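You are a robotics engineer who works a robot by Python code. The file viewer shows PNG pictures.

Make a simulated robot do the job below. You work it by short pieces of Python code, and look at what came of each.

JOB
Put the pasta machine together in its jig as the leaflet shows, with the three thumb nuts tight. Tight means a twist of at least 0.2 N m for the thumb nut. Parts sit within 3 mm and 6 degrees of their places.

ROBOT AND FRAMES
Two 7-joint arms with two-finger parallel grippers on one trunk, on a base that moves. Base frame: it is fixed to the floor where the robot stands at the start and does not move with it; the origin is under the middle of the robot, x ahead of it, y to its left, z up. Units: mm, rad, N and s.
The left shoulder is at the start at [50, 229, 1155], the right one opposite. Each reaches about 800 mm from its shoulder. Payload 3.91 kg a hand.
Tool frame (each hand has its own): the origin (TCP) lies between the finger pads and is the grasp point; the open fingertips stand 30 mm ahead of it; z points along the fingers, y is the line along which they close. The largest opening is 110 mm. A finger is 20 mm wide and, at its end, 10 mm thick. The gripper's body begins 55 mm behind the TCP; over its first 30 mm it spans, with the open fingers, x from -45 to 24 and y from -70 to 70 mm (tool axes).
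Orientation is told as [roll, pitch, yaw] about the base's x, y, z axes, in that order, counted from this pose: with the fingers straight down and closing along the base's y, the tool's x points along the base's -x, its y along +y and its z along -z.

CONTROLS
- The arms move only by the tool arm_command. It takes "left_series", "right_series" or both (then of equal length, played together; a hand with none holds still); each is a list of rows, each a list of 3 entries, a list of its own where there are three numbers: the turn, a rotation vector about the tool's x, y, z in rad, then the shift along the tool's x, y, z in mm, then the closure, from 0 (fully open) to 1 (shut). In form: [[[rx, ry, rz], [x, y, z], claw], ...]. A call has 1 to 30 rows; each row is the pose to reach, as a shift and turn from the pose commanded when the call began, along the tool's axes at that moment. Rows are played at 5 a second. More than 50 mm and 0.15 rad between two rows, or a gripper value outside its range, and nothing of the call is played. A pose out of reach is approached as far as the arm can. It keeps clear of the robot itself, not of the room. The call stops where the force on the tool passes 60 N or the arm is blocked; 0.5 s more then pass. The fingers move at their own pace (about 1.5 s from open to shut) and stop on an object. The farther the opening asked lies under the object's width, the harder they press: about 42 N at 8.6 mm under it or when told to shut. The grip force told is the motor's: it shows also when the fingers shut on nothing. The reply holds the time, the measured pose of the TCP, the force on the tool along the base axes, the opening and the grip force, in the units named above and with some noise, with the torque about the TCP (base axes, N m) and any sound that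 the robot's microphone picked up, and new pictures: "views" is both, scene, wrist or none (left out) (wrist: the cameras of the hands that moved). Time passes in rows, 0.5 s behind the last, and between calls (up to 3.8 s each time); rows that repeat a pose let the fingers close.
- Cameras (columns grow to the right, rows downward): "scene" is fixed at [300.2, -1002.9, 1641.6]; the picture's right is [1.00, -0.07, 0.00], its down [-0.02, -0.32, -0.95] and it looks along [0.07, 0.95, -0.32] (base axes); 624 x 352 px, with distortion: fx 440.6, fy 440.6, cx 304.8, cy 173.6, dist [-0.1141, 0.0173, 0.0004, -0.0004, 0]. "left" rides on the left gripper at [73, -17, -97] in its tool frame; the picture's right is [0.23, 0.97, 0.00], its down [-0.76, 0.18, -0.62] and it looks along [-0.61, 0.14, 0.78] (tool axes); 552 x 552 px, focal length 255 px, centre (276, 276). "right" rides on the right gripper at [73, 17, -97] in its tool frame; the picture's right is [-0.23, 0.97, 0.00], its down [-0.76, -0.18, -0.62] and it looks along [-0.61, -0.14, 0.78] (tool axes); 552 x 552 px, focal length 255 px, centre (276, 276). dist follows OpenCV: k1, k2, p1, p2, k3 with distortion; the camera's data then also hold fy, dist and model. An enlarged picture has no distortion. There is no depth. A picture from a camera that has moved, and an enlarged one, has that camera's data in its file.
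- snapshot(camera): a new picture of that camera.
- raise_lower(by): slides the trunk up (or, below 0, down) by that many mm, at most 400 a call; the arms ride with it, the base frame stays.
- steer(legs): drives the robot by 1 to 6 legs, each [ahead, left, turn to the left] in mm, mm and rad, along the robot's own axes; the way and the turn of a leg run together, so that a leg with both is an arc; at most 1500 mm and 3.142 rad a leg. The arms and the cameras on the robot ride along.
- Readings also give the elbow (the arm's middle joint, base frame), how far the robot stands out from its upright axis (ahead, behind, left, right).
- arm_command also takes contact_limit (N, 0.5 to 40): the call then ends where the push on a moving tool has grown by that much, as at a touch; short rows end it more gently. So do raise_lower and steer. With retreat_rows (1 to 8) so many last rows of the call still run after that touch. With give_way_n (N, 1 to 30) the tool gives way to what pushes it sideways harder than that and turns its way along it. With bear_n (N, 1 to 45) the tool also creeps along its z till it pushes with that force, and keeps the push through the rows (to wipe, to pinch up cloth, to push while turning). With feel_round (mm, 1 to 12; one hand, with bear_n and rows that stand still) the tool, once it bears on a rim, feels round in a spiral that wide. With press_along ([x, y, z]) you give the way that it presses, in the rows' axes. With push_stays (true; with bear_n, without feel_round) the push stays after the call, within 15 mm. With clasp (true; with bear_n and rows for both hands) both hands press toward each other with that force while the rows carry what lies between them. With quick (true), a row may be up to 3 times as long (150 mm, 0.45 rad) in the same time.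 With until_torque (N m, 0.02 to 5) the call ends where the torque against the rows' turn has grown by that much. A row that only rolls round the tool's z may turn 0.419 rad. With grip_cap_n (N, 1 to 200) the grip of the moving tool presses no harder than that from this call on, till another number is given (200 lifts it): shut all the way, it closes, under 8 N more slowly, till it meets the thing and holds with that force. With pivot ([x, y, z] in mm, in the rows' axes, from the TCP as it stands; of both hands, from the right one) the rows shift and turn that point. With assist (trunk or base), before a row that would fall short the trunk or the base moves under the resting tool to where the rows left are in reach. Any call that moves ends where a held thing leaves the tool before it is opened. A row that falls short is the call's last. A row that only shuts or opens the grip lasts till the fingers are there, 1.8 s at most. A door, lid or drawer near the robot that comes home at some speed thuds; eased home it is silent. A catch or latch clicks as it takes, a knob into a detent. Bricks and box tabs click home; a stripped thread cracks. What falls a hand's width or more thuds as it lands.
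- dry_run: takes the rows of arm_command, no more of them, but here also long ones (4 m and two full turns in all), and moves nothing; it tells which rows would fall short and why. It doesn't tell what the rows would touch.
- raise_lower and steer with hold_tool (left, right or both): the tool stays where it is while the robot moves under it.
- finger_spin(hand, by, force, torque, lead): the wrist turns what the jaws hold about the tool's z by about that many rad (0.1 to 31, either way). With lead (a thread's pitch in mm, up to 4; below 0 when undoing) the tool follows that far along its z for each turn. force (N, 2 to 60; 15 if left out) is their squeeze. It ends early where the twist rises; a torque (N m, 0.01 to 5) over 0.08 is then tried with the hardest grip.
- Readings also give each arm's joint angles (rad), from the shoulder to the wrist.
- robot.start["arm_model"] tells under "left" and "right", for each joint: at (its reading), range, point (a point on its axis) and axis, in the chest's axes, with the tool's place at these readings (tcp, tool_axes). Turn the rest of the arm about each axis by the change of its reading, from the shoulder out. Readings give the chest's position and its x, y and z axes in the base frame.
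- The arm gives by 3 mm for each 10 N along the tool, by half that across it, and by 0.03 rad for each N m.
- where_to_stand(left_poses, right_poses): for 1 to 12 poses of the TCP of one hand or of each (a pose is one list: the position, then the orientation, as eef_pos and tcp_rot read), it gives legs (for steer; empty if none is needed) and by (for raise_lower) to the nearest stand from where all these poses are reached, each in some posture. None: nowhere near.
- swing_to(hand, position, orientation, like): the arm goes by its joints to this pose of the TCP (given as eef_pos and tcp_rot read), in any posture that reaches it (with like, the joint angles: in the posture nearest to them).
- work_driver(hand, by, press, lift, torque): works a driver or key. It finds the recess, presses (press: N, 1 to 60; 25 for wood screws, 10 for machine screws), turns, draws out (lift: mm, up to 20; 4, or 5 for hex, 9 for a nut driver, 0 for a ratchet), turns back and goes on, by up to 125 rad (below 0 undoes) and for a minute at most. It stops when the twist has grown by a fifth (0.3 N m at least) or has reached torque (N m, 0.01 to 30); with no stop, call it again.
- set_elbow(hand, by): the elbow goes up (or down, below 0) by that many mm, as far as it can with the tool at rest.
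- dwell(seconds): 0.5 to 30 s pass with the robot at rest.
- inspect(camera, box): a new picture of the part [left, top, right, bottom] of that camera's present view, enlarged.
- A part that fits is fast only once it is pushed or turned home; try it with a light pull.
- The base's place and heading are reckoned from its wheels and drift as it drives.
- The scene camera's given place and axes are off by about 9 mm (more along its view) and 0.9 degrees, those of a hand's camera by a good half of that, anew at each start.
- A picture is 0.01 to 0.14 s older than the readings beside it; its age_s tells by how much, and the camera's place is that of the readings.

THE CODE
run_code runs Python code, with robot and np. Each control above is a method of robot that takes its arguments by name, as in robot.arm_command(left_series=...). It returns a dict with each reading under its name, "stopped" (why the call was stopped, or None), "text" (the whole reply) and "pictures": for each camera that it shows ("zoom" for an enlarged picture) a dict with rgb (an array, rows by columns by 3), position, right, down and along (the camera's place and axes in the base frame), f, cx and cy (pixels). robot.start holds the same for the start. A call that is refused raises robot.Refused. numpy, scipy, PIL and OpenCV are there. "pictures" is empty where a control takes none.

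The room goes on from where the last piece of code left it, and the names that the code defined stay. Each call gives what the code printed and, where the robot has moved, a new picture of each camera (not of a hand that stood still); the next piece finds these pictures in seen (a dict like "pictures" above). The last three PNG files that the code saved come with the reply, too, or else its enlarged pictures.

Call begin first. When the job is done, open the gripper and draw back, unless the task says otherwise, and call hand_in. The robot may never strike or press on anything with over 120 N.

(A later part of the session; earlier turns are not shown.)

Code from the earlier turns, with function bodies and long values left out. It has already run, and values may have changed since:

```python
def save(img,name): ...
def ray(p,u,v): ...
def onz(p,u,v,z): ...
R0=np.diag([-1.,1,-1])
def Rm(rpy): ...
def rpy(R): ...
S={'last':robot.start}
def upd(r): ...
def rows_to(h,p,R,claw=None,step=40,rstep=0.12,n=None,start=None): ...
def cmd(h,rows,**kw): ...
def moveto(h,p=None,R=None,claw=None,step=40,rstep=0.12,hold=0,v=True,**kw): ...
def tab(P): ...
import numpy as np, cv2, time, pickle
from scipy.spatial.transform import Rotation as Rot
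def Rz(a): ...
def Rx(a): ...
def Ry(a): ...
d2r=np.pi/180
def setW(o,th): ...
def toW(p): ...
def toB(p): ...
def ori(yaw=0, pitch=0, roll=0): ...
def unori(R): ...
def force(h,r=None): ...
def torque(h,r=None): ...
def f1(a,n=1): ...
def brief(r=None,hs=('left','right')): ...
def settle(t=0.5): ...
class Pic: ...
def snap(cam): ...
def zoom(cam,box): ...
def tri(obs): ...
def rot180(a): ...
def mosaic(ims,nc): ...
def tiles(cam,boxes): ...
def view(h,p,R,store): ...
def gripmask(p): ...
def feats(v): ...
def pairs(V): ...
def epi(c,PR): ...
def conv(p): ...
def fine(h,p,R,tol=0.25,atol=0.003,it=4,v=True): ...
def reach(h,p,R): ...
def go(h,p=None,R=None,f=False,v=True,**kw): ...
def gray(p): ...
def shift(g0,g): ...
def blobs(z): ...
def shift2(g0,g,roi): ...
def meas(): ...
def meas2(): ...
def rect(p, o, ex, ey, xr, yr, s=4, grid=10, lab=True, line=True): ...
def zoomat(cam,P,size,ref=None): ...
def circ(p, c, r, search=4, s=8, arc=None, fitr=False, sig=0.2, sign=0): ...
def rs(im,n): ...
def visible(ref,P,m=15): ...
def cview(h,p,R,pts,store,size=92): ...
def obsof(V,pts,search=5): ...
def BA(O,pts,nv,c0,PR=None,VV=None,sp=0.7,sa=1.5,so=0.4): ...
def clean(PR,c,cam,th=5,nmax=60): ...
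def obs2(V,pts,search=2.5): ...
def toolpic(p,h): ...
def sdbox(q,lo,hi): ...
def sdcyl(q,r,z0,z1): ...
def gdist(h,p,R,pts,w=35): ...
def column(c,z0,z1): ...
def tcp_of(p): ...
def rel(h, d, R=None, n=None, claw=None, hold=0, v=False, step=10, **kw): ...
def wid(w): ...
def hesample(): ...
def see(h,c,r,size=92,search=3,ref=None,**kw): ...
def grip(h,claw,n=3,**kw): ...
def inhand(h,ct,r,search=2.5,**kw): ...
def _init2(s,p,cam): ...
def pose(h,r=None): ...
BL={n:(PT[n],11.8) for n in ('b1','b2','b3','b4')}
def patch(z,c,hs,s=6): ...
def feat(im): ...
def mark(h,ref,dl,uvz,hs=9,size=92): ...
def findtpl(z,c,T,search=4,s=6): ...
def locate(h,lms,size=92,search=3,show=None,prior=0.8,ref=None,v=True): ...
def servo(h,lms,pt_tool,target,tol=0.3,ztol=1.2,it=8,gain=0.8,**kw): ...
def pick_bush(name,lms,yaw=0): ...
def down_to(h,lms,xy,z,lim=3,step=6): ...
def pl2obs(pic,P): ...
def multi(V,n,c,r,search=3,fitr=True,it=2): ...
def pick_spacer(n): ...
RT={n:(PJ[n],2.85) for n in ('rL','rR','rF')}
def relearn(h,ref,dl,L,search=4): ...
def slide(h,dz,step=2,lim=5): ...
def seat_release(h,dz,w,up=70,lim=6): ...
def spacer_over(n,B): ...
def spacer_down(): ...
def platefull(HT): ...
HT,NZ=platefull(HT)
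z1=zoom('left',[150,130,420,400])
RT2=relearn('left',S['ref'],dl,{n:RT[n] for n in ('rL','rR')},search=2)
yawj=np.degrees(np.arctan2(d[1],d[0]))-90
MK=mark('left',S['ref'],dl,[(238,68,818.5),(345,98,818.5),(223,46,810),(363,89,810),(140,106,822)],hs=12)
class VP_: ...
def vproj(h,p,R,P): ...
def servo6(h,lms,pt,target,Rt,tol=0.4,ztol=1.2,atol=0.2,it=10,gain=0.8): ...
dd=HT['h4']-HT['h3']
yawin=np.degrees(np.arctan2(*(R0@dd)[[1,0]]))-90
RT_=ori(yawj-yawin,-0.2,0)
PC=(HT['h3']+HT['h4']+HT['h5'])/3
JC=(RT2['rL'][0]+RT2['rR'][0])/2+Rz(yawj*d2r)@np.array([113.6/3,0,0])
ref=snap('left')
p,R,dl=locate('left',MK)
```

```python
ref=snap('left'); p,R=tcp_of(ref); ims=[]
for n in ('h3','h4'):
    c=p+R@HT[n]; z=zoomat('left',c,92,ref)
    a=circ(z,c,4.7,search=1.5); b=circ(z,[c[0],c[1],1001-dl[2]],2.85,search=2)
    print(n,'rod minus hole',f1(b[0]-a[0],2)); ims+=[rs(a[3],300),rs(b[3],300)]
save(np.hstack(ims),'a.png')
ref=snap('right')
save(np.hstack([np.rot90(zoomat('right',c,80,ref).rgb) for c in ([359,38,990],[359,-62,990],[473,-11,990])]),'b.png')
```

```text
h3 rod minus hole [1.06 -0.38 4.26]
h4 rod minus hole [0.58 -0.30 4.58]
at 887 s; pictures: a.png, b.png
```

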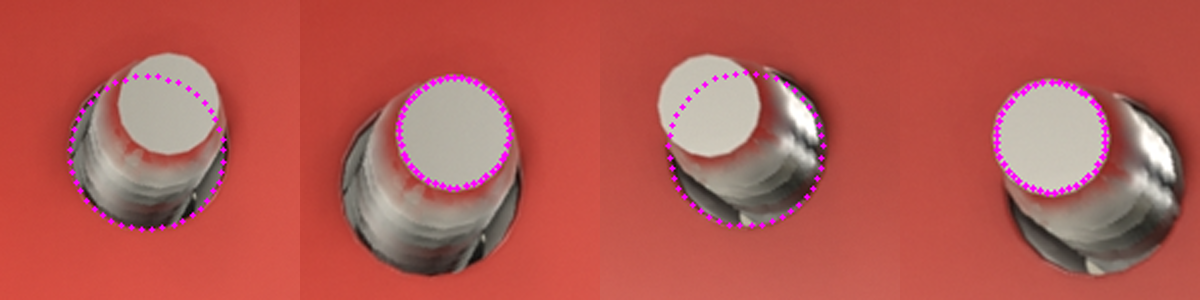

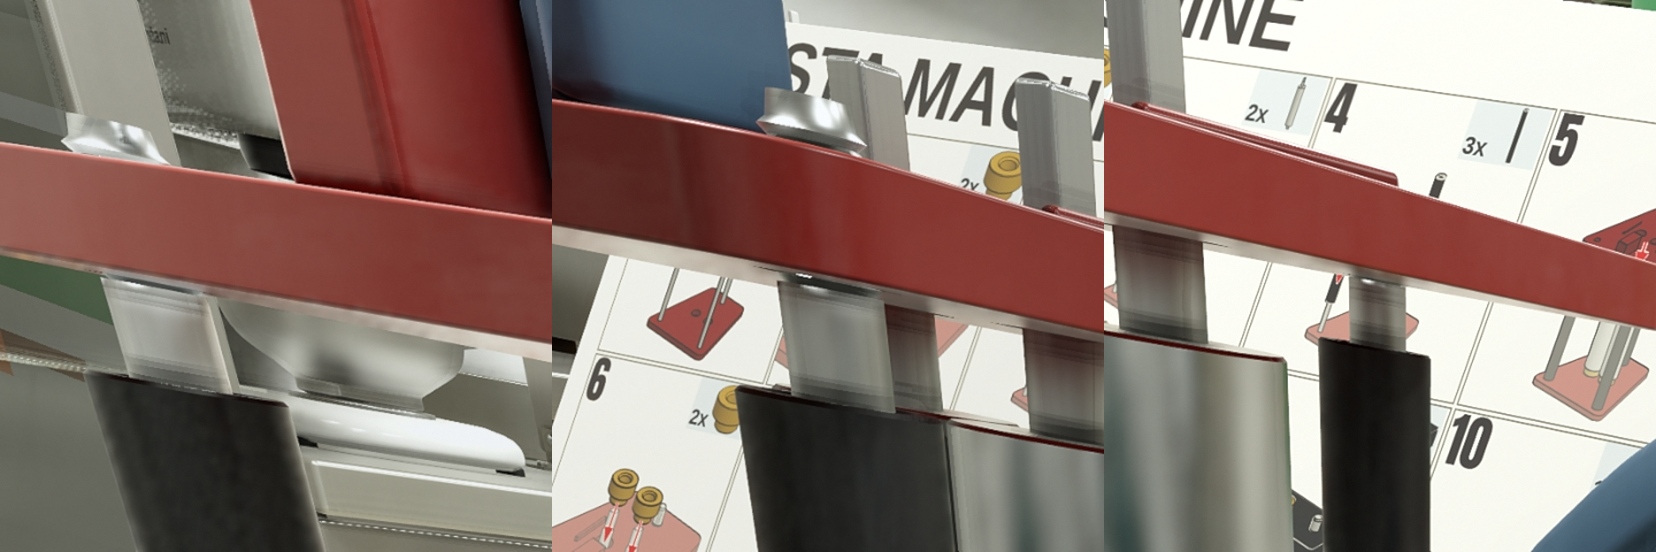

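```python
def holeerr():
    ref=snap('left'); p,R=tcp_of(ref); E=[]
    for n in ('h3','h4'):
        c=p+R@HT[n]; z=zoomat('left',c,92,ref)
        b=circ(z,[c[0],c[1],1001.2],2.85,search=2); E.append(b[0]-c)
    print('   rods minus holes',f1(E[0],2),f1(E[1],2)); return np.array(E)
for k in range(6):
    E=holeerr(); d=E.mean(0); th=(E[0,0]-E[1,0])/100
    if np.abs(E[:,:2]).max()<0.45: break
    d[2]=0.0 if k else 1.0
    d[1]+=15*th
    rel('left',d*0.8,R=Rz(th*0.7),n=3,hold=1); settle(.5)
r=slide('left',15,1,7)
p,R,dl=locate('left',MK); print('plate top centre',f1(p+R@PC,2))
save(np.rot90(zoomat('right',[419,-11,990],200).rgb),'a.png')
```

```text
rods minus holes [0.88 -0.20 4.23] [0.64 -0.04 4.55]
   rods minus holes [-0.44 0.04 2.30] [-0.72 0.20 2.74]
   rods minus holes [-0.08 0.16 4.52] [-0.20 -1.12 4.66]
   rods minus holes [-0.08 0.20 4.51] [-0.24 -1.08 4.64]
   rods minus holes [-0.12 0.28 4.92] [-0.28 -1.08 5.06]
   rods minus holes [-0.08 0.24 4.92] [-0.24 -1.08 5.06]
left p [373.1 -12.3 1026.1] ypr [0.1 0.5 -0.2] F [0.3 0.8 -3.7] T [-0.05 0.10 0.03] w 15.3 gf 42.0 el [342 290 1196] q [1.27 0.25 -1.47 1.82 1.28 -1.66 1.55]
  stopped: stopped in row 9 (left hand): the force on the tool changed by as much as was asked; the commanded pose now lies on the row's line, as far along as the tool got | t 897.5 chest [2.1 0.9 1283.2] {'stopped in row 9 (left hand)': "the force on the tool changed by as much as was asked; the commanded pose now lies on the row's line, as far along as the tool got"}
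left p [374.9 -12.2 1027.3] ypr [0.2 0.1 0.2] F [1.0 0.4 -3.0] T [0.02 0.02 -0.02] w 15.3 gf 42.5 el [343 284 1196] q [1.27 0.24 -1.47 1.81 1.29 -1.67 1.55]
  stopped: None | t 898.0 chest [2.6 1.0 1283.3] 
locate left tcp [373.57 -12.27 1026.68] corr [-0.87 0.93 0.39] res {'t0': 0.59, 't2': 0.33, 't3': 0.18, 't4': 0.38}
plate top centre [396.48 -12.50 994.40]
at 898 s; pictures: scene, a.png
```

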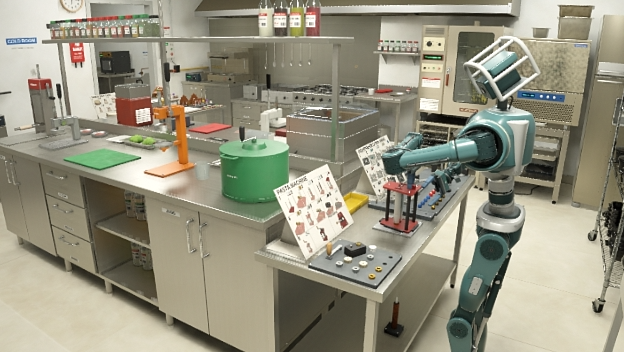

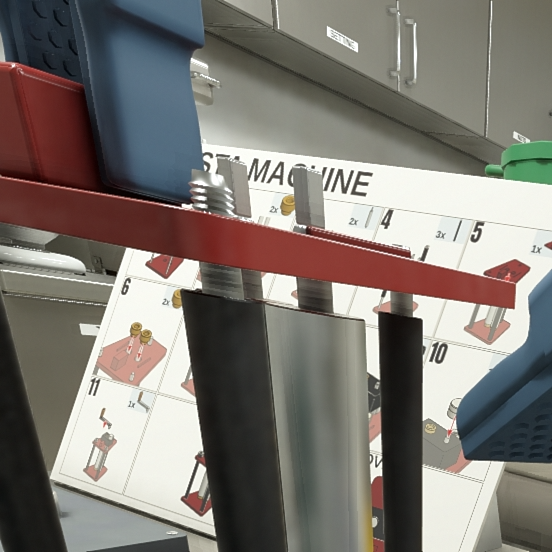

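```python
for n in ('h3','h4'): inhand('left',HT[n],4.7,search=1.5)
z=zoom('left',[150,130,420,400]); save(np.hstack([z1.rgb,z.rgb]),'b.png')
go('right',[380,-220,1040],ori(0,0,45),step=15)
go('right',[540,-150,1075],ori(0,0,25),step=15); settle(1)
ref=snap('right'); z=zoomat('right',[473,-11.5,997],92,ref); save(z.rgb,'a.png')
```

```text
in hand [14.86 -50.29 32.32] 0.9
in hand [15.01 49.28 32.50] 0.89
right p [379.4 -220.5 1040.6] ypr [-0.1 0.1 44.9] F [-0.5 -0.4 0.6] T [-0.02 -0.03 -0.01] w 109.7 gf 0.1 el [126 -516 1191] q [0.55 1.22 -0.74 1.99 -1.22 1.12 -2.68]
  stopped: None | t 900.6 chest [2.4 -0.2 1282.8] 
right p [541.4 -150.0 1076.4] ypr [0.1 -0.1 25.2] F [-0.1 0.0 -0.7] T [0.01 -0.00 0.02] w 109.7 gf 0.1 el [294 -392 1182] q [1.13 0.61 -0.98 1.41 -1.64 1.55 -2.46]
  stopped: None | t 903.4 chest [2.5 -0.1 1282.8]
at 904 s; pictures: scene, right, b.png, a.png
```

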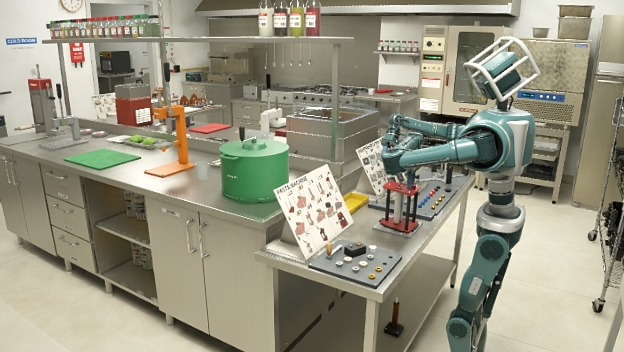

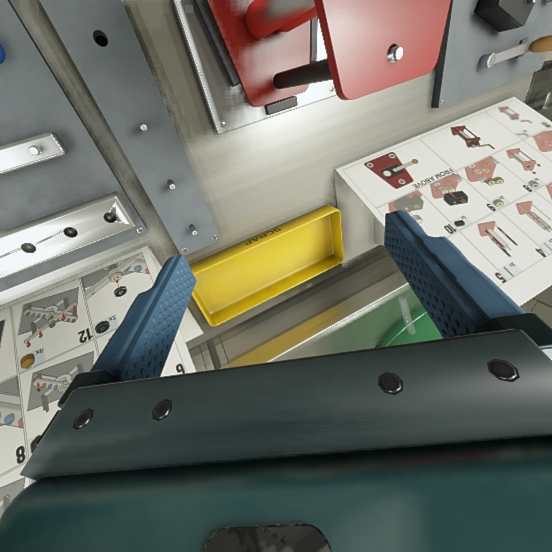

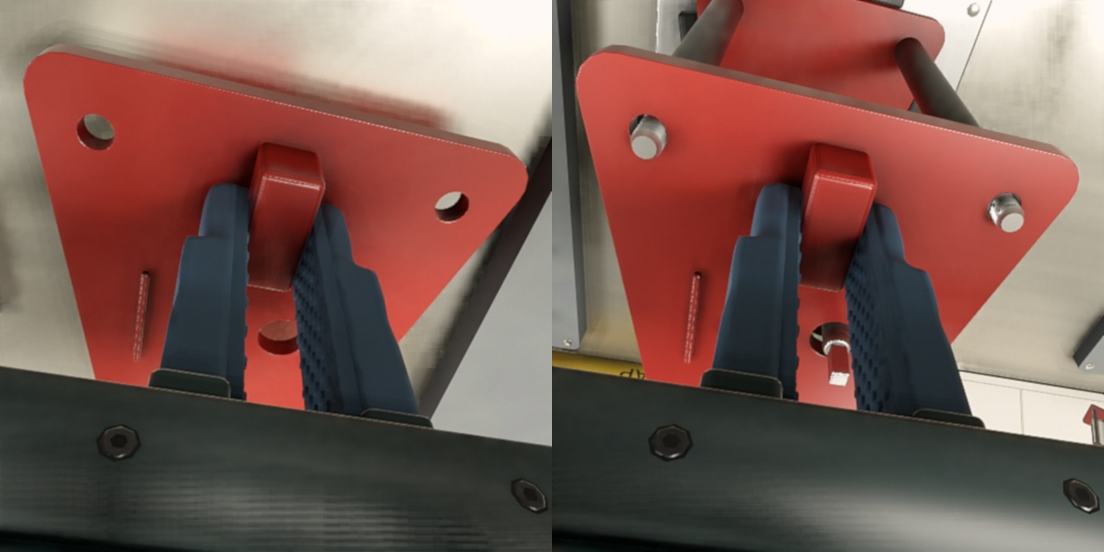

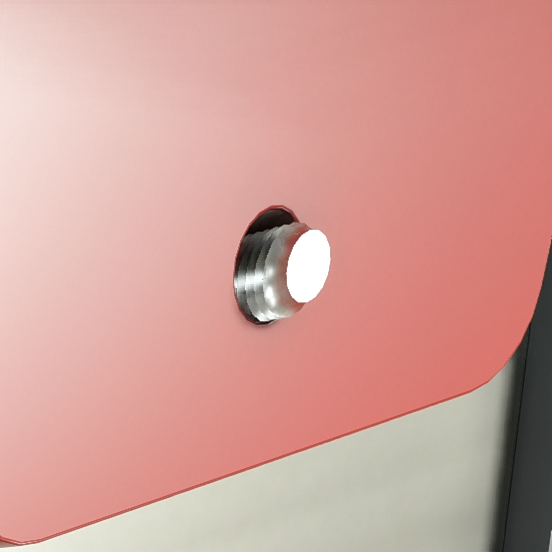

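```python
p,R,dl=locate('left',MK,v=False); c=p+R@HT['h5']; print('far hole by left',f1(c,2))
def farerr(zp):
    z=zoomat('right',[473,-11.5,997],92)
    b=circ(z,[473,-11.5,1001],2.85,search=4); a=circ(z,[b[0][0],b[0][1],zp],4.7,search=3,arc=(170,370))
    save(np.hstack([rs(a[3],300),rs(b[3],300)]),'a.png'); print('   far rod minus hole',f1(b[0]-a[0],2))
farerr(c[2]); holeerr()
rel('left',[0.8,0,0],n=3,hold=1); settle(.5); brief(None,['left'])
p,R,dl=locate('left',MK,v=False); c=p+R@HT['h5']; farerr(c[2]); holeerr()
```

```text
far hole by left [472.17 -12.05 994.91]
   far rod minus hole [0.80 -0.28 6.09]
   rods minus holes [0.68 0.92 7.33] [0.80 0.56 7.07]
left p [375.0 -12.2 1027.3] ypr [0.2 0.1 0.1] F [0.3 0.3 -3.2] T [0.01 0.10 0.02] w 15.3 gf 41.8 el [343 283 1196] q [1.27 0.25 -1.47 1.81 1.29 -1.67 1.55]
  stopped: None | t 905.8 chest [2.1 -0.3 1282.8] 
   far rod minus hole [1.00 -0.48 6.38]
   rods minus holes [0.68 0.92 7.31] [0.72 0.52 7.19]
at 906 s; pictures: scene, a.png
```

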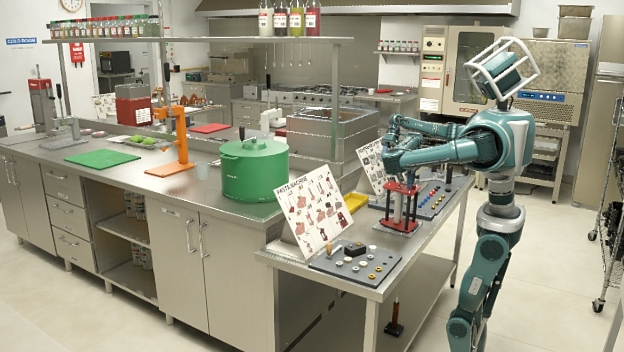

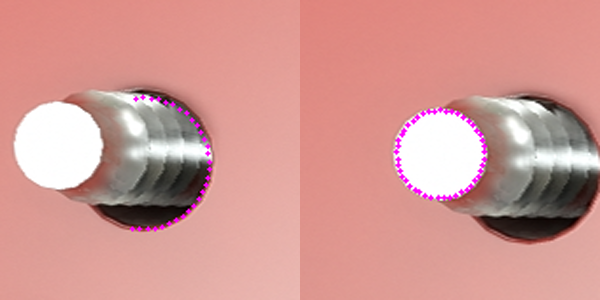

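```python
for k in range(4):
    rel('left',[0.5,0.35,0.2],n=2,hold=1); settle(.5); E=holeerr()
    if E[:,0].mean()<0.35: break
p,R,dl=locate('left',MK,v=False); c=p+R@HT['h5']; farerr(c[2]); brief(None,['left'])
r=slide('left',12,1,8)
p,R,dl=locate('left',MK); print('plate top centre',f1(p+R@PC,2)); holeerr()
```

```text
rods minus holes [-0.40 -0.36 6.88] [-0.32 -0.28 6.75]
   far rod minus hole [-0.44 -1.48 6.76]
left p [376.8 -13.3 1026.9] ypr [0.2 -0.1 0.2] F [-1.1 0.1 -3.5] T [-0.02 0.12 0.06] w 15.3 gf 41.7 el [344 285 1194] q [1.27 0.25 -1.47 1.81 1.29 -1.67 1.54]
  stopped: None | t 907.1 chest [1.9 -0.5 1282.8] 
left p [376.0 -11.5 1021.3] ypr [0.1 -0.1 0.2] F [0.3 -0.2 -2.0] T [-0.09 0.21 -0.01] w 15.3 gf 42.3 el [342 287 1191] q [1.26 0.25 -1.48 1.81 1.28 -1.66 1.54]
  stopped: stopped in row 11 (left hand): the force on the tool changed by as much as was asked; the commanded pose now lies on the row's line, as far along as the tool got | t 909.9 chest [1.9 -0.4 1282.7] {'stopped in row 11 (left hand)': "the force on the tool changed by as much as was asked; the commanded pose now lies on the row's line, as far along as the tool got"}
left p [376.2 -11.1 1021.3] ypr [0.2 -0.2 0.2] F [-0.5 -0.2 -2.4] T [-0.07 0.18 0.02] w 15.3 gf 42.4 el [342 287 1191] q [1.26 0.25 -1.48 1.80 1.28 -1.66 1.53]
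  stopped: None | t 910.4 chest [2.5 1.3 1282.3] 
locate left tcp [375.03 -11.94 1020.82] corr [0.11 0.74 -0.26] res {'t0': 0.58, 't2': 0.3, 't3': 0.08, 't4': 0.29}
plate top centre [397.81 -12.24 988.45]
   rods minus holes [-0.36 0.28 12.55] [-0.24 0.52 12.46]
at 910 s; pictures: scene, left, a.png
```

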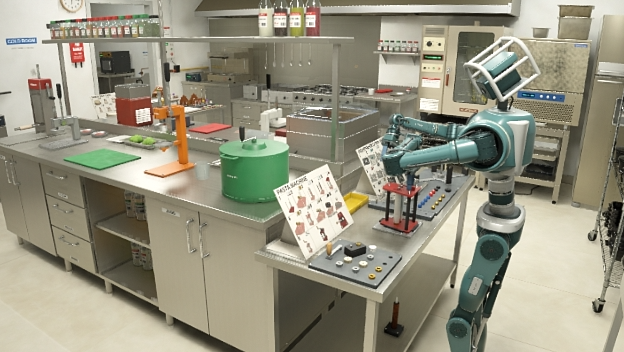

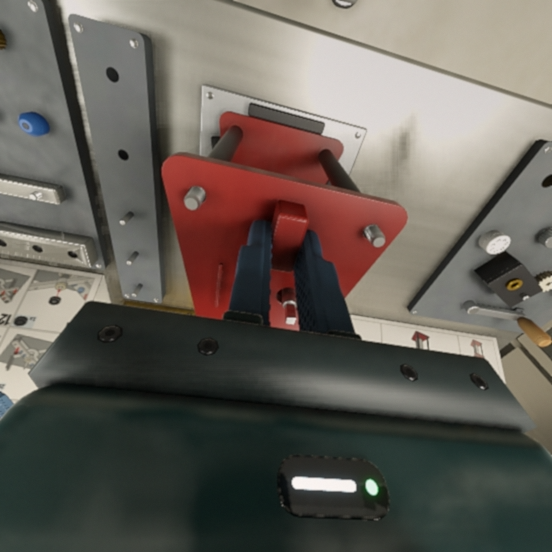

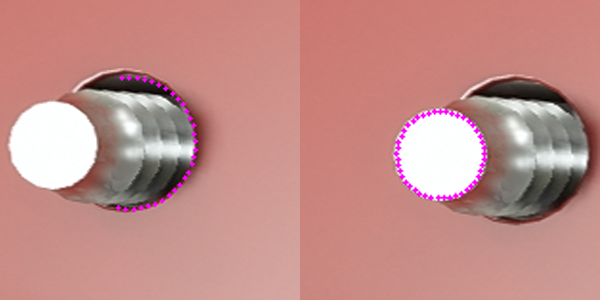

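```python
r=cmd('left',[[[0,0,0],[0,0,0],1.0]]*8,bear_n=8); brief(r,['left'])
p,R,dl=locate('left',MK); print('plate top centre',f1(p+R@PC,2))
grip('left',wid(32),n=4)
r=rel('left',[0,0,60],step=5,contact_limit=5,v=True)
go('right',[400,-230,1050],ori(0,0,45),step=20)
go('right',[330,-190,930],ori(-25,0,60),step=15,contact_limit=5); settle(1)
ref=snap('right')
save(np.hstack([np.rot90(zoomat('right',c,80,ref).rgb) for c in ([359,38,985],[359,-62,985],[473,-11,985])]),'b.png')
```

```text
left p [376.7 -11.4 1020.8] ypr [0.2 -0.4 0.1] F [-2.1 -0.3 4.0] T [-0.06 0.39 0.04] w 15.3 gf 41.9 el [341 285 1187] q [1.26 0.25 -1.47 1.80 1.29 -1.66 1.53]
  stopped: None | t 912.2 chest [2.0 1.3 1282.4] 
locate left tcp [375.42 -11.51 1020.49] corr [0.44 1.14 -0.25] res {'t0': 0.59, 't2': 0.3, 't3': 0.1, 't4': 0.28}
plate top centre [398.04 -11.93 988.01]
left p [376.9 -11.1 1020.8] ypr [0.2 -0.7 -0.0] F [-0.1 0.0 -0.9] T [-0.04 0.00 -0.01] w 32.6 gf 0.0 el [341 285 1187] q [1.26 0.25 -1.47 1.80 1.29 -1.66 1.53]
  stopped: None | t 913.8 chest [2.6 1.4 1282.3] 
left p [376.8 -12.2 1076.8] ypr [0.2 -0.3 0.2] F [0.7 0.3 0.7] T [0.01 -0.02 0.00] w 32.6 gf 0.1 el [350 279 1216] q [1.34 0.23 -1.39 1.83 1.39 -1.76 1.56]
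  stopped: None | t 916.9 chest [2.6 1.4 1282.3] 
right p [401.8 -230.2 1050.6] ypr [0.1 -0.1 45.0] F [1.1 -0.1 0.1] T [-0.03 0.00 -0.01] w 109.7 gf 0.0 el [141 -511 1185] q [0.60 1.17 -0.71 1.89 -1.21 1.22 -2.70]
  stopped: None | t 919.8 chest [2.6 1.4 1282.3] 
right p [328.6 -188.9 930.1] ypr [-24.8 0.3 60.0] F [-0.3 -0.4 0.3] T [-0.00 -0.01 0.02] w 109.7 gf 0.1 el [58 -512 1161] q [-0.06 1.22 -0.71 2.06 -1.09 0.33 -2.96]
  stopped: None | t 926.3 chest [2.6 1.4 1282.3]
at 927 s; pictures: scene, right, left, b.png
```

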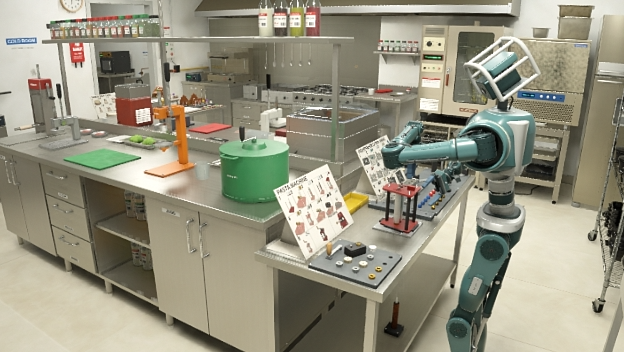

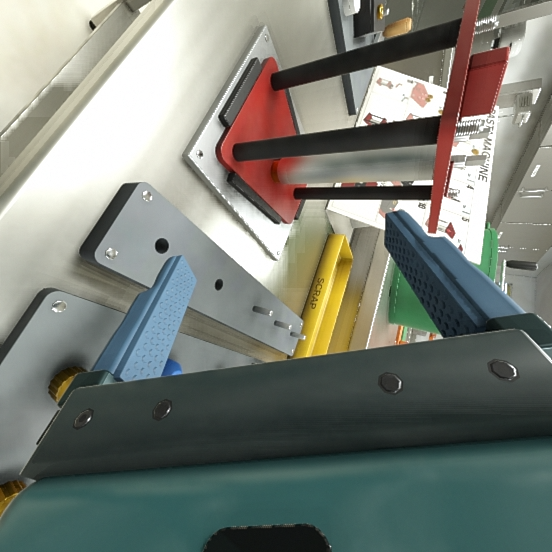

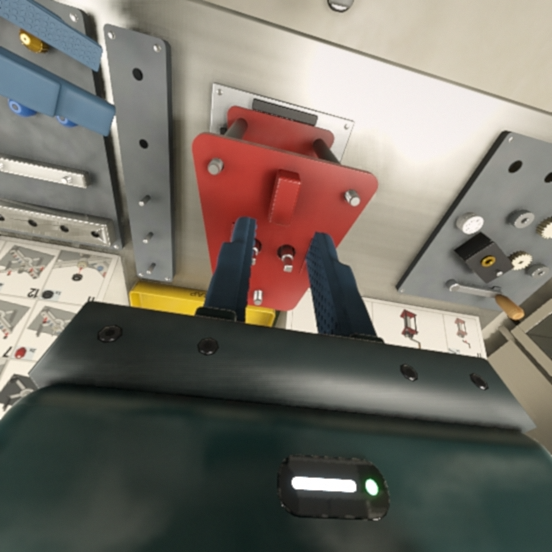

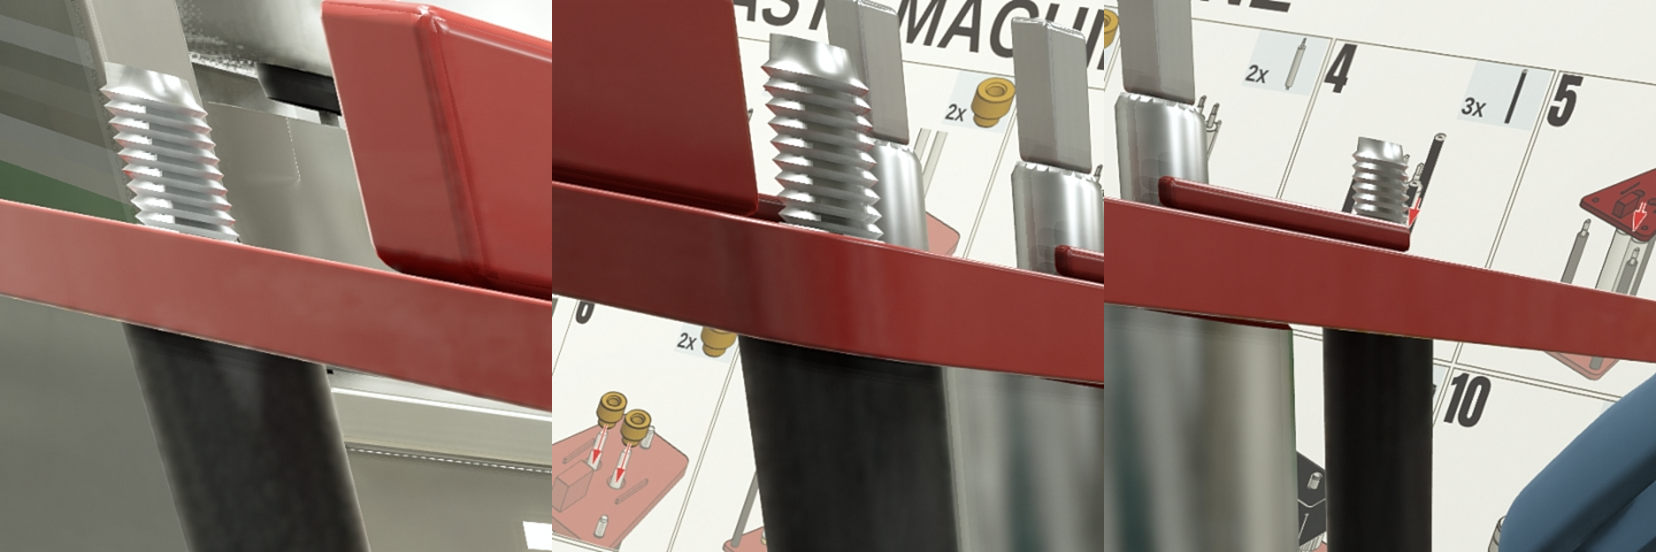

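```python
rel('left',[0,0,15],claw=0.0)
go('left',[415,-75,1095],ori(-90,0),step=20); settle(1)
ref=snap('left')
zt=zoomat('left',[419,-11.5,995],110,ref)
ZP=987.8
save(np.hstack([rect(zt,[0,0,z_],[0,-1,0],[1,0,0],(-20,45),(395,445),s=10,grid=5,line=False) for z_ in (ZP,1011.5)]),'a.png')
p,R,dl=locate('left',{n:RT[n] for n in ('rL','rR','rF')},show='b.png')
```

```text
left p [414.8 -73.5 1095.8] ypr [-90.1 -0.1 0.1] F [0.2 0.3 0.5] T [-0.03 0.03 0.04] w 110.0 gf 0.1 el [364 221 1253] q [1.47 0.04 -1.45 1.51 1.46 -1.68 -0.11]
  stopped: None | t 931.7 chest [1.2 0.9 1282.7] 
locate left tcp [414.03 -72.61 1094.65] corr [0.35 0.60 0.16] res {'rR': 0.1, 'rF': 0.09}
at 933 s; pictures: scene, left, a.png, b.png
```

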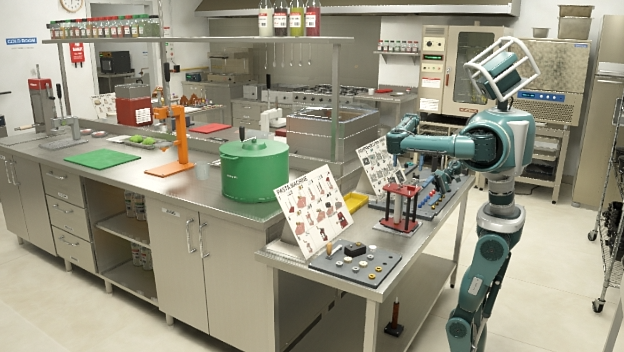

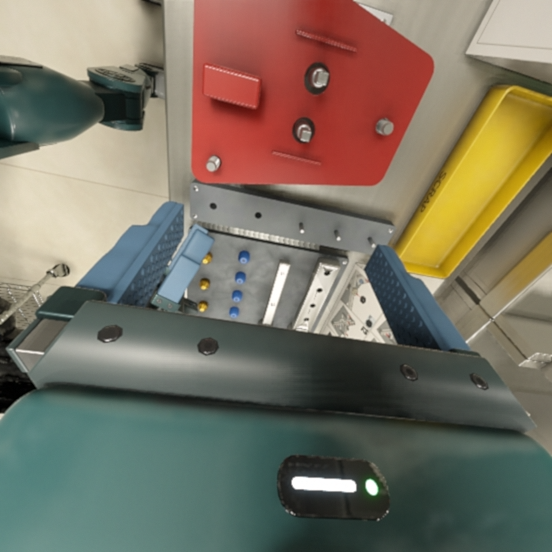

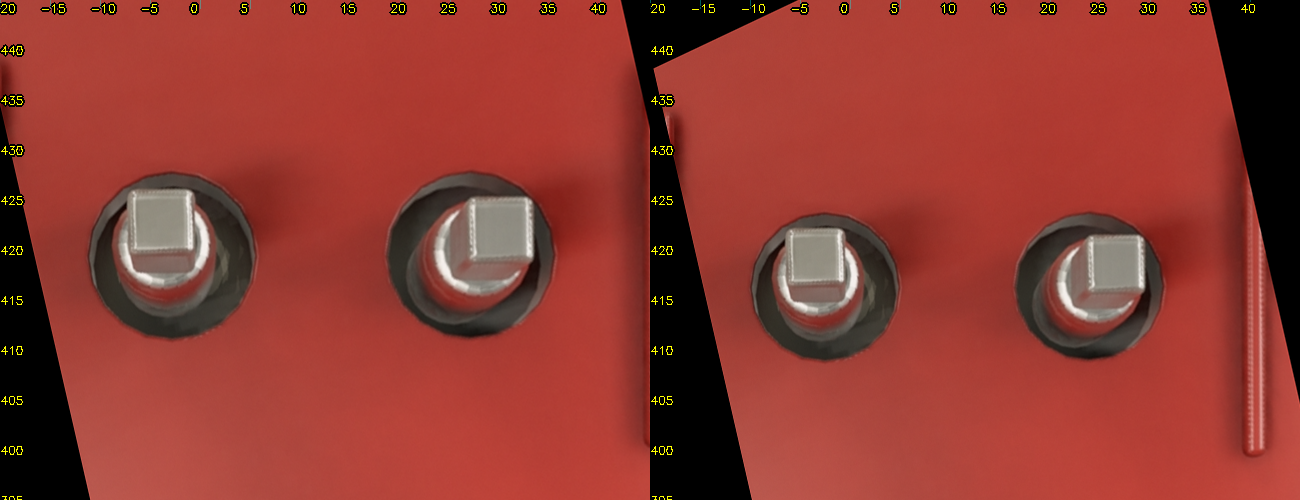

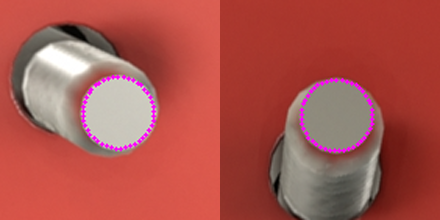

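```python
UH=relearn('left',S['ref'],dl,{'uL':(np.array([419.8,3.3,ZP]),8.3),'uR':(np.array([419.9,-26.5,ZP]),8.3)},search=1.5)
go('left',[380,200,1100],ori(-30,0),step=30)
go('left',[330,420,1000],ori(0,0),claw=wid(42),step=30)
HOLD=pick_bush('b3',{n:BL[n] for n in ('b3','b4')})
go('left',[330,400,1080],ori(0,0),step=30)
go('left',[419.5,-26.5,1075],ori(-90,0),step=30); settle(1)
p,R,dl=locate('left',{n:RT[n] for n in ('rL','rR','rF')},show='b.png')
```

```text
uL [419.74 3.36 987.80] moved [-0.06 0.06 0.00]
   uR [419.84 -26.56 987.80] moved [-0.06 -0.06 0.00]
left p [379.2 197.6 1095.7] ypr [-29.9 0.2 0.1] F [-0.5 0.9 0.1] T [0.01 -0.02 0.02] w 110.0 gf 0.1 el [248 467 1247] q [1.35 0.93 -1.32 2.15 1.50 -1.71 0.68]
  stopped: None | t 935.2 chest [1.8 1.1 1285.4] 
left p [332.9 422.4 999.4] ypr [-0.4 -0.1 0.0] F [0.4 0.0 0.5] T [-0.02 0.07 0.01] w 42.5 gf 0.0 el [70 542 1279] q [1.04 1.58 -1.38 2.04 1.42 -1.28 0.48]
  stopped: None | t 938.0 chest [1.9 1.2 1285.4] 
left p [324.8 426.9 888.1] ypr [0.1 -0.1 -0.1] F [0.4 -0.0 0.0] T [-0.01 0.02 0.00] w 42.5 gf 0.1 el [98 535 1248] q [0.85 1.44 -1.50 1.88 1.26 -0.99 0.53]
  stopped: None | t 939.4 chest [1.8 1.2 1285.4] 
locate left tcp [322.98 426.19 892.21] corr [1.68 -0.37 0.62] res {'b3': 0.1, 'b4': 0.04}
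  err [0.43 0.50 -5.69] corr [0.69 0.73 0.34]
  err [-0.03 -1.64 0.35] corr [0.30 -0.66 -0.04]
  err [0.21 -0.18 0.40] corr [-0.76 -0.04 -1.38]
left p [327.3 427.2 847.3] ypr [0.1 -0.1 -0.1] F [-0.1 0.0 -0.1] T [-0.01 0.02 0.02] w 23.0 gf 25.6 el [115 529 1229] q [0.79 1.36 -1.52 1.76 1.22 -0.92 0.52]
  stopped: None | t 946.9 chest [1.9 1.2 1285.4] 
locate left tcp [325.42 427.58 848.76] corr [-0.36 -0.18 0.31] res {'b3': 0.13, 'b4': 0.13}
top centre in tool [-0.05 -0.21 22.93]
left p [326.5 428.2 862.7] ypr [0.1 -0.1 -0.1] F [-0.1 -0.6 -0.3] T [-0.01 0.01 0.02] w 23.0 gf 25.7 el [109 530 1233] q [0.81 1.39 -1.51 1.81 1.23 -0.94 0.53]
  stopped: None | t 949.4 chest [1.9 1.2 1285.4] 
in hand [-0.15 0.01 22.93] 0.99
left p [332.8 400.1 1081.1] ypr [0.1 -0.1 -0.1] F [-0.5 0.3 0.0] T [0.03 -0.01 -0.01] w 23.0 gf 25.2 el [68 539 1288] q [1.09 1.60 -1.15 2.15 1.55 -1.52 0.56]
  stopped: None | t 952.9 chest [1.9 1.2 1285.4] 
left p [417.4 -25.5 1074.7] ypr [-90.1 -0.3 0.2] F [1.2 -0.5 0.0] T [0.02 0.03 -0.01] w 23.0 gf 24.9 el [355 264 1221] q [1.35 0.18 -1.39 1.65 1.36 -1.73 -0.14]
  stopped: None | t 956.4 chest [1.9 1.0 1285.2] 
locate left tcp [416.65 -24.86 1074.20] corr [-1.03 -0.20 -0.86] res {'rL': 0.22, 'rR': 0.19, 'rF': 0.15}
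at 957 s; pictures: scene, left, marks.png, a.png, b.png
```

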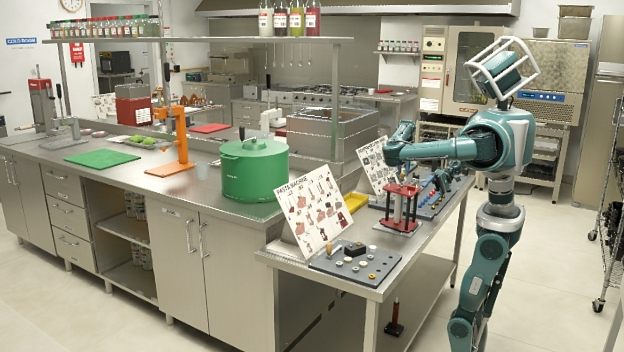

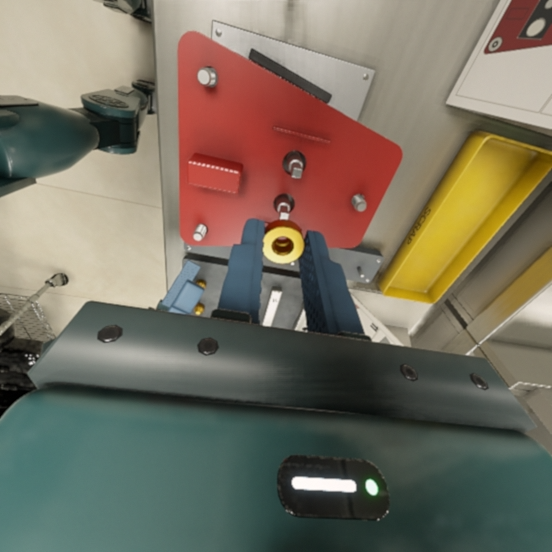

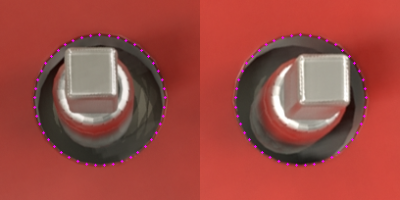

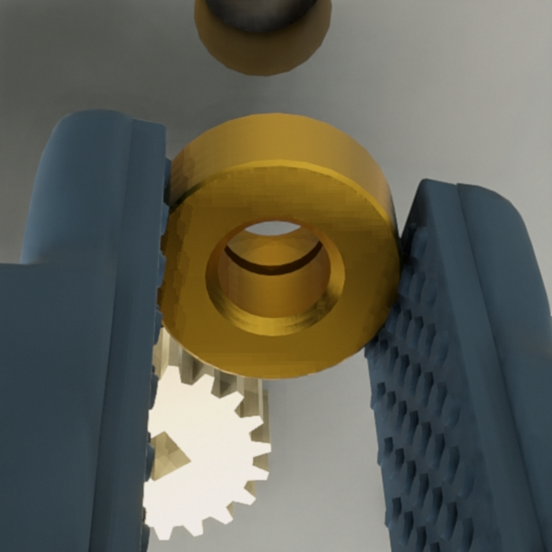

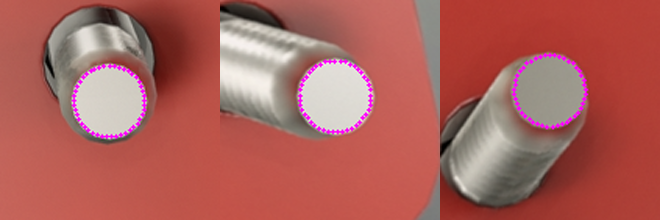

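```python
RT=relearn('left',S['ref'],dl,RT,search=1.5)
UH=relearn('left',S['ref'],dl,UH,search=1.5)
def upper_bush(hole,shaft):
    TIP=HOLD+[0,0,18]
    p,R,e=servo('left',RT,TIP,[shaft[0],shaft[1],1016],tol=0.8,ztol=1.5)
    r=slide('left',13,1,4)
    if r['stopped']: raise RuntimeError('square')
    p,R,e=servo('left',RT,TIP,[shaft[0],shaft[1],1002.5],tol=0.4,ztol=1.5,it=6)
    r=slide('left',11,1,5)
    if r['stopped']: raise RuntimeError('journal')
    p,R,e=servo('left',RT,TIP,[hole[0],hole[1],991],tol=0.4,ztol=1.5,it=6)
    r=slide('left',14,1,6)
    p,R,dl=locate('left',RT); print('tip',f1(p+R@TIP-hole,2)); m=inhand('left',HOLD,11.8)
    save(zoomat('left',hole+[0,0,8],140).rgb,'a.png'); save(np.rot90(zoomat('right',[419,-11,1000],100).rgb),'b.png')
upper_bush(UH['uR'][0],[419.2,-26.3])
```

```text
rL [359.14 38.01 1001.04] moved [-0.22 -0.10 0.00]
   rR [359.60 -61.63 1000.89] moved [0.18 -0.06 0.00]
   rF [473.10 -11.47 1000.85] moved [0.06 0.14 0.00]
   uL [419.84 3.42 987.80] moved [0.10 0.06 0.00]
   uR [419.98 -26.46 987.80] moved [0.14 0.10 0.00]
  err [2.58 -1.51 -17.34] corr [-1.03 -0.19 -0.78]
  err [1.09 0.64 -1.96] corr [-0.10 -0.07 -0.72]
  err [-0.75 0.07 0.73] corr [-0.51 0.93 -0.36]
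left p [421.7 -25.5 1042.7] ypr [-90.0 -0.3 0.1] F [-0.1 -0.1 -0.4] T [-0.03 0.01 -0.01] w 23.0 gf 24.5 el [352 262 1205] q [1.30 0.18 -1.42 1.62 1.31 -1.68 -0.16]
  stopped: None | t 964.1 chest [1.9 1.2 1285.2] 
  err [-0.99 0.57 0.28] corr [-0.38 0.78 -1.09]
  err [-1.04 0.54 0.26] corr [-0.33 0.80 -1.06]
  err [0.68 -0.21 -0.65] corr [-0.55 0.46 -1.65]
  err [0.12 0.76 -0.47] corr [-1.13 0.35 -0.51]
  err [-0.21 -0.70 -0.25] corr [-0.44 0.97 -0.68]
  err [-0.20 -0.65 -1.16] corr [-0.70 -0.00 -0.35]
  err [0.16 0.70 1.10] corr [-0.25 0.41 -0.62]
left p [419.2 -25.8 1031.4] ypr [-90.0 -0.3 0.1] F [0.5 0.1 -0.2] T [-0.01 -0.01 0.02] w 23.0 gf 24.9 el [348 269 1204] q [1.30 0.18 -1.45 1.62 1.30 -1.65 -0.16]
  stopped: None | t 975.8 chest [1.9 1.2 1285.4] 
  err [1.11 -0.28 0.22] corr [-0.65 0.69 -0.09]
  err [-0.29 0.03 -0.80] corr [-0.91 0.19 -0.42]
left p [420.7 -27.7 1019.5] ypr [-89.9 -0.1 0.1] F [-0.4 -0.1 2.8] T [-0.00 0.05 0.02] w 23.0 gf 24.9 el [349 260 1198] q [1.28 0.18 -1.47 1.60 1.28 -1.63 -0.17]
  stopped: None | t 980.9 chest [1.6 1.2 1285.4] 
locate left tcp [420.15 -27.55 1019.40] corr [-0.49 -0.51 -0.34] res {'rL': 0.04, 'rR': 0.06, 'rF': 0.04}
tip [-0.01 -1.04 -9.33]
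in hand [-0.35 -0.15 22.93] 1.32
at 981 s; pictures: scene, left, marks.png, a.png, b.png
```

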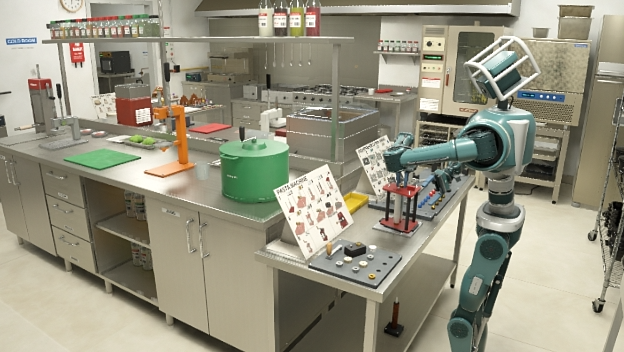

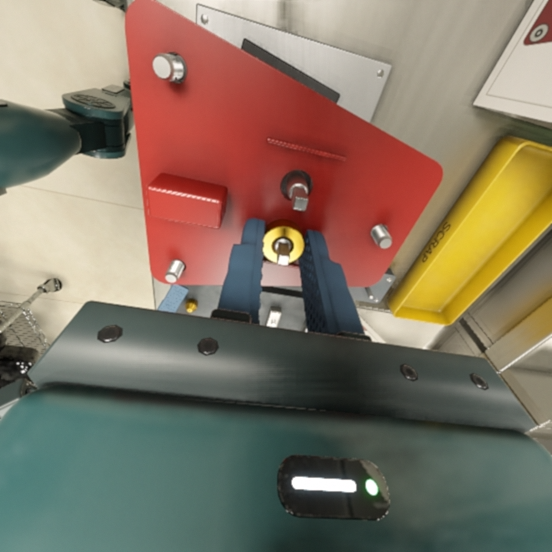

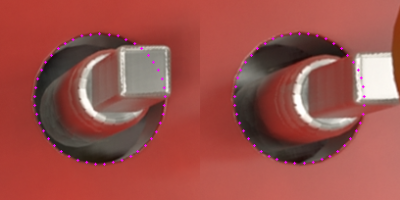

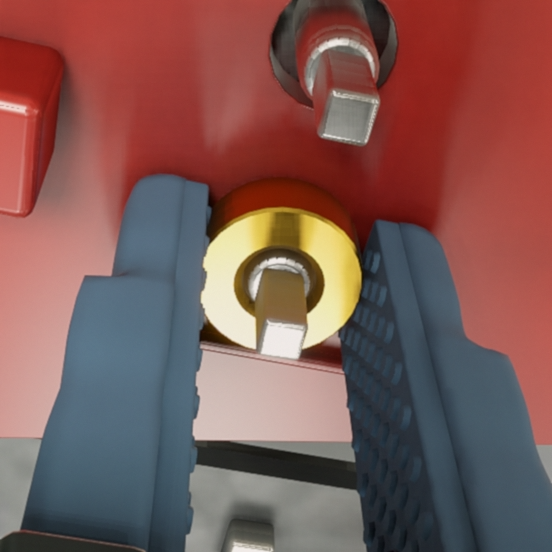

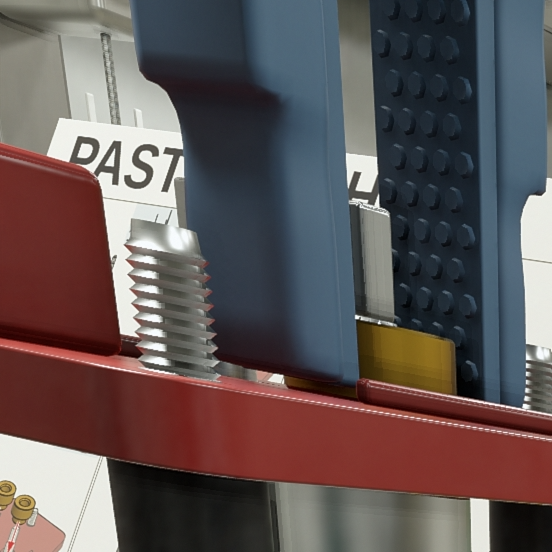

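```python
def press_release(h,n,w,up=50):
    r=cmd(h,[[[0,0,0],[0,0,0],1.0]]*6,bear_n=n); brief(r,[h])
    grip(h,wid(w),n=4)
    r=rel(h,[0,0,up],step=5,contact_limit=5,v=True)
    if r['stopped']: raise RuntimeError('touch on the way up')
press_release('left',8,31,60)
go('left',[380,200,1090],ori(-30,0),step=30)
go('left',[330,480,1000],ori(0,0),claw=wid(42),step=30)
HOLD=pick_bush('b4',{n:BL[n] for n in ('b4',)})
go('left',[330,420,1080],ori(0,0),step=30)
go('left',[419.5,3.4,1078],ori(-90,0),step=30); settle(1)
p,R,dl=locate('left',RT)
UH2=relearn('left',S['ref'],dl,{'uL':UH['uL']},search=1.5)
save(rect(zoomat('left',[419,3,1005],92),[0,0,1011.5]-dl,[0,-1,0],[1,0,0],(-20,15),(400,435),s=12,grid=5,line=False),'b.png')
```

```text
left p [420.9 -27.7 1019.4] ypr [-89.9 -0.1 0.1] F [-1.7 0.3 6.8] T [0.03 0.13 0.00] w 23.0 gf 25.1 el [349 260 1198] q [1.28 0.18 -1.47 1.59 1.28 -1.63 -0.17]
  stopped: None | t 982.3 chest [1.2 1.2 1285.4] 
left p [420.5 -27.7 1024.2] ypr [-89.9 -0.2 0.2] F [0.0 -0.1 -0.2] T [-0.01 -0.03 -0.01] w 30.9 gf 0.0 el [349 264 1199] q [1.28 0.18 -1.46 1.60 1.28 -1.64 -0.17]
  stopped: None | t 984.7 chest [1.7 1.2 1285.4] 
left p [423.1 -25.8 1077.4] ypr [-89.9 -0.2 0.2] F [0.3 -0.5 -0.6] T [0.00 0.00 0.00] w 30.9 gf 0.1 el [354 262 1224] q [1.36 0.17 -1.39 1.63 1.36 -1.73 -0.15]
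  stopped: None | t 988.3 chest [1.9 1.2 1285.4] 
left p [376.2 197.6 1084.3] ypr [-30.3 0.3 -0.2] F [-0.3 -0.4 0.2] T [-0.01 -0.02 0.01] w 30.9 gf 0.0 el [245 461 1223] q [1.23 0.92 -1.21 2.16 1.45 -1.75 0.66]
  stopped: None | t 990.5 chest [1.6 0.8 1285.1] 
left p [331.0 483.5 1003.2] ypr [0.1 -0.1 -0.1] F [-0.1 -0.8 1.1] T [0.01 0.01 -0.01] w 42.0 gf 0.0 el [50 538 1294] q [0.90 1.65 -1.24 1.90 1.51 -1.24 0.27]
  stopped: None | t 993.1 chest [1.6 0.8 1283.1] 
left p [324.8 486.8 885.3] ypr [0.0 -0.1 -0.1] F [-0.5 -0.2 0.2] T [0.02 0.03 -0.01] w 42.0 gf 0.0 el [83 535 1254] q [0.73 1.49 -1.37 1.72 1.39 -0.95 0.29]
  stopped: None | t 994.6 chest [1.4 0.9 1283.1] 
locate left tcp [324.00 487.16 885.93] corr [-0.22 -0.06 -0.11] res {'b4': 0.01}
  err [0.69 0.11 -7.81] corr [0.43 0.86 0.39]
  err [0.22 0.95 -0.69] corr [-0.07 0.57 0.06]
  err [-0.70 0.34 0.86] corr [0.95 0.95 0.74]
  err [-0.79 0.23 -0.21] corr [0.59 -0.21 0.31]
  err [0.20 0.88 -0.36] corr [-0.13 0.24 -0.04]
  err [0.39 -0.45 -1.50] corr [-0.06 0.08 -0.02]
  err [-0.94 -1.23 0.74] corr [0.91 -0.73 0.42]
  err [0.18 0.07 -0.92] corr [0.42 1.19 0.46]
  err [-0.36 0.09 1.05] corr [-0.28 1.79 0.15]
left p [325.3 486.5 846.6] ypr [0.1 -0.4 0.4] F [-0.0 -0.1 0.1] T [0.04 0.00 0.01] w 23.0 gf 25.6 el [103 532 1234] q [0.81 1.41 -1.54 1.62 1.37 -0.87 0.30]
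  stopped: None | t 1009.4 chest [1.4 1.6 1283.0] 
locate left tcp [324.87 487.33 848.22] corr [-0.16 0.24 -0.05] res {'b4': 0.01}
top centre in tool [-0.57 0.04 22.75]
left p [325.9 486.5 860.7] ypr [0.1 -0.5 0.3] F [-0.5 0.5 -0.1] T [0.01 -0.03 0.02] w 23.0 gf 25.7 el [99 534 1242] q [0.83 1.44 -1.53 1.66 1.37 -0.90 0.30]
  stopped: None | t 1011.6 chest [1.2 1.7 1283.0] 
in hand [-0.95 0.06 22.74] 1.03
left p [329.1 421.2 1078.1] ypr [0.2 -0.0 -0.1] F [-0.1 -0.6 -0.4] T [-0.02 0.04 -0.02] w 23.0 gf 25.0 el [49 539 1294] q [1.08 1.65 -1.15 2.11 1.57 -1.49 0.47]
  stopped: None | t 1015.1 chest [1.4 1.6 1283.0] 
left p [415.5 1.6 1081.9] ypr [-90.3 -0.0 0.5] F [0.0 0.3 -1.3] T [-0.02 -0.03 -0.03] w 23.0 gf 25.4 el [354 292 1218] q [1.34 0.26 -1.35 1.73 1.36 -1.77 -0.15]
  stopped: None | t 1018.5 chest [1.3 1.6 1283.5] 
locate left tcp [414.81 1.83 1082.27] corr [-0.52 0.40 -0.21] res {'rL': 0.14, 'rR': 0.08, 'rF': 0.1}
   uL [419.66 3.40 987.80] moved [-0.18 -0.02 0.00]
at 1019 s; pictures: scene, left, a.png, marks.png, b.png
```

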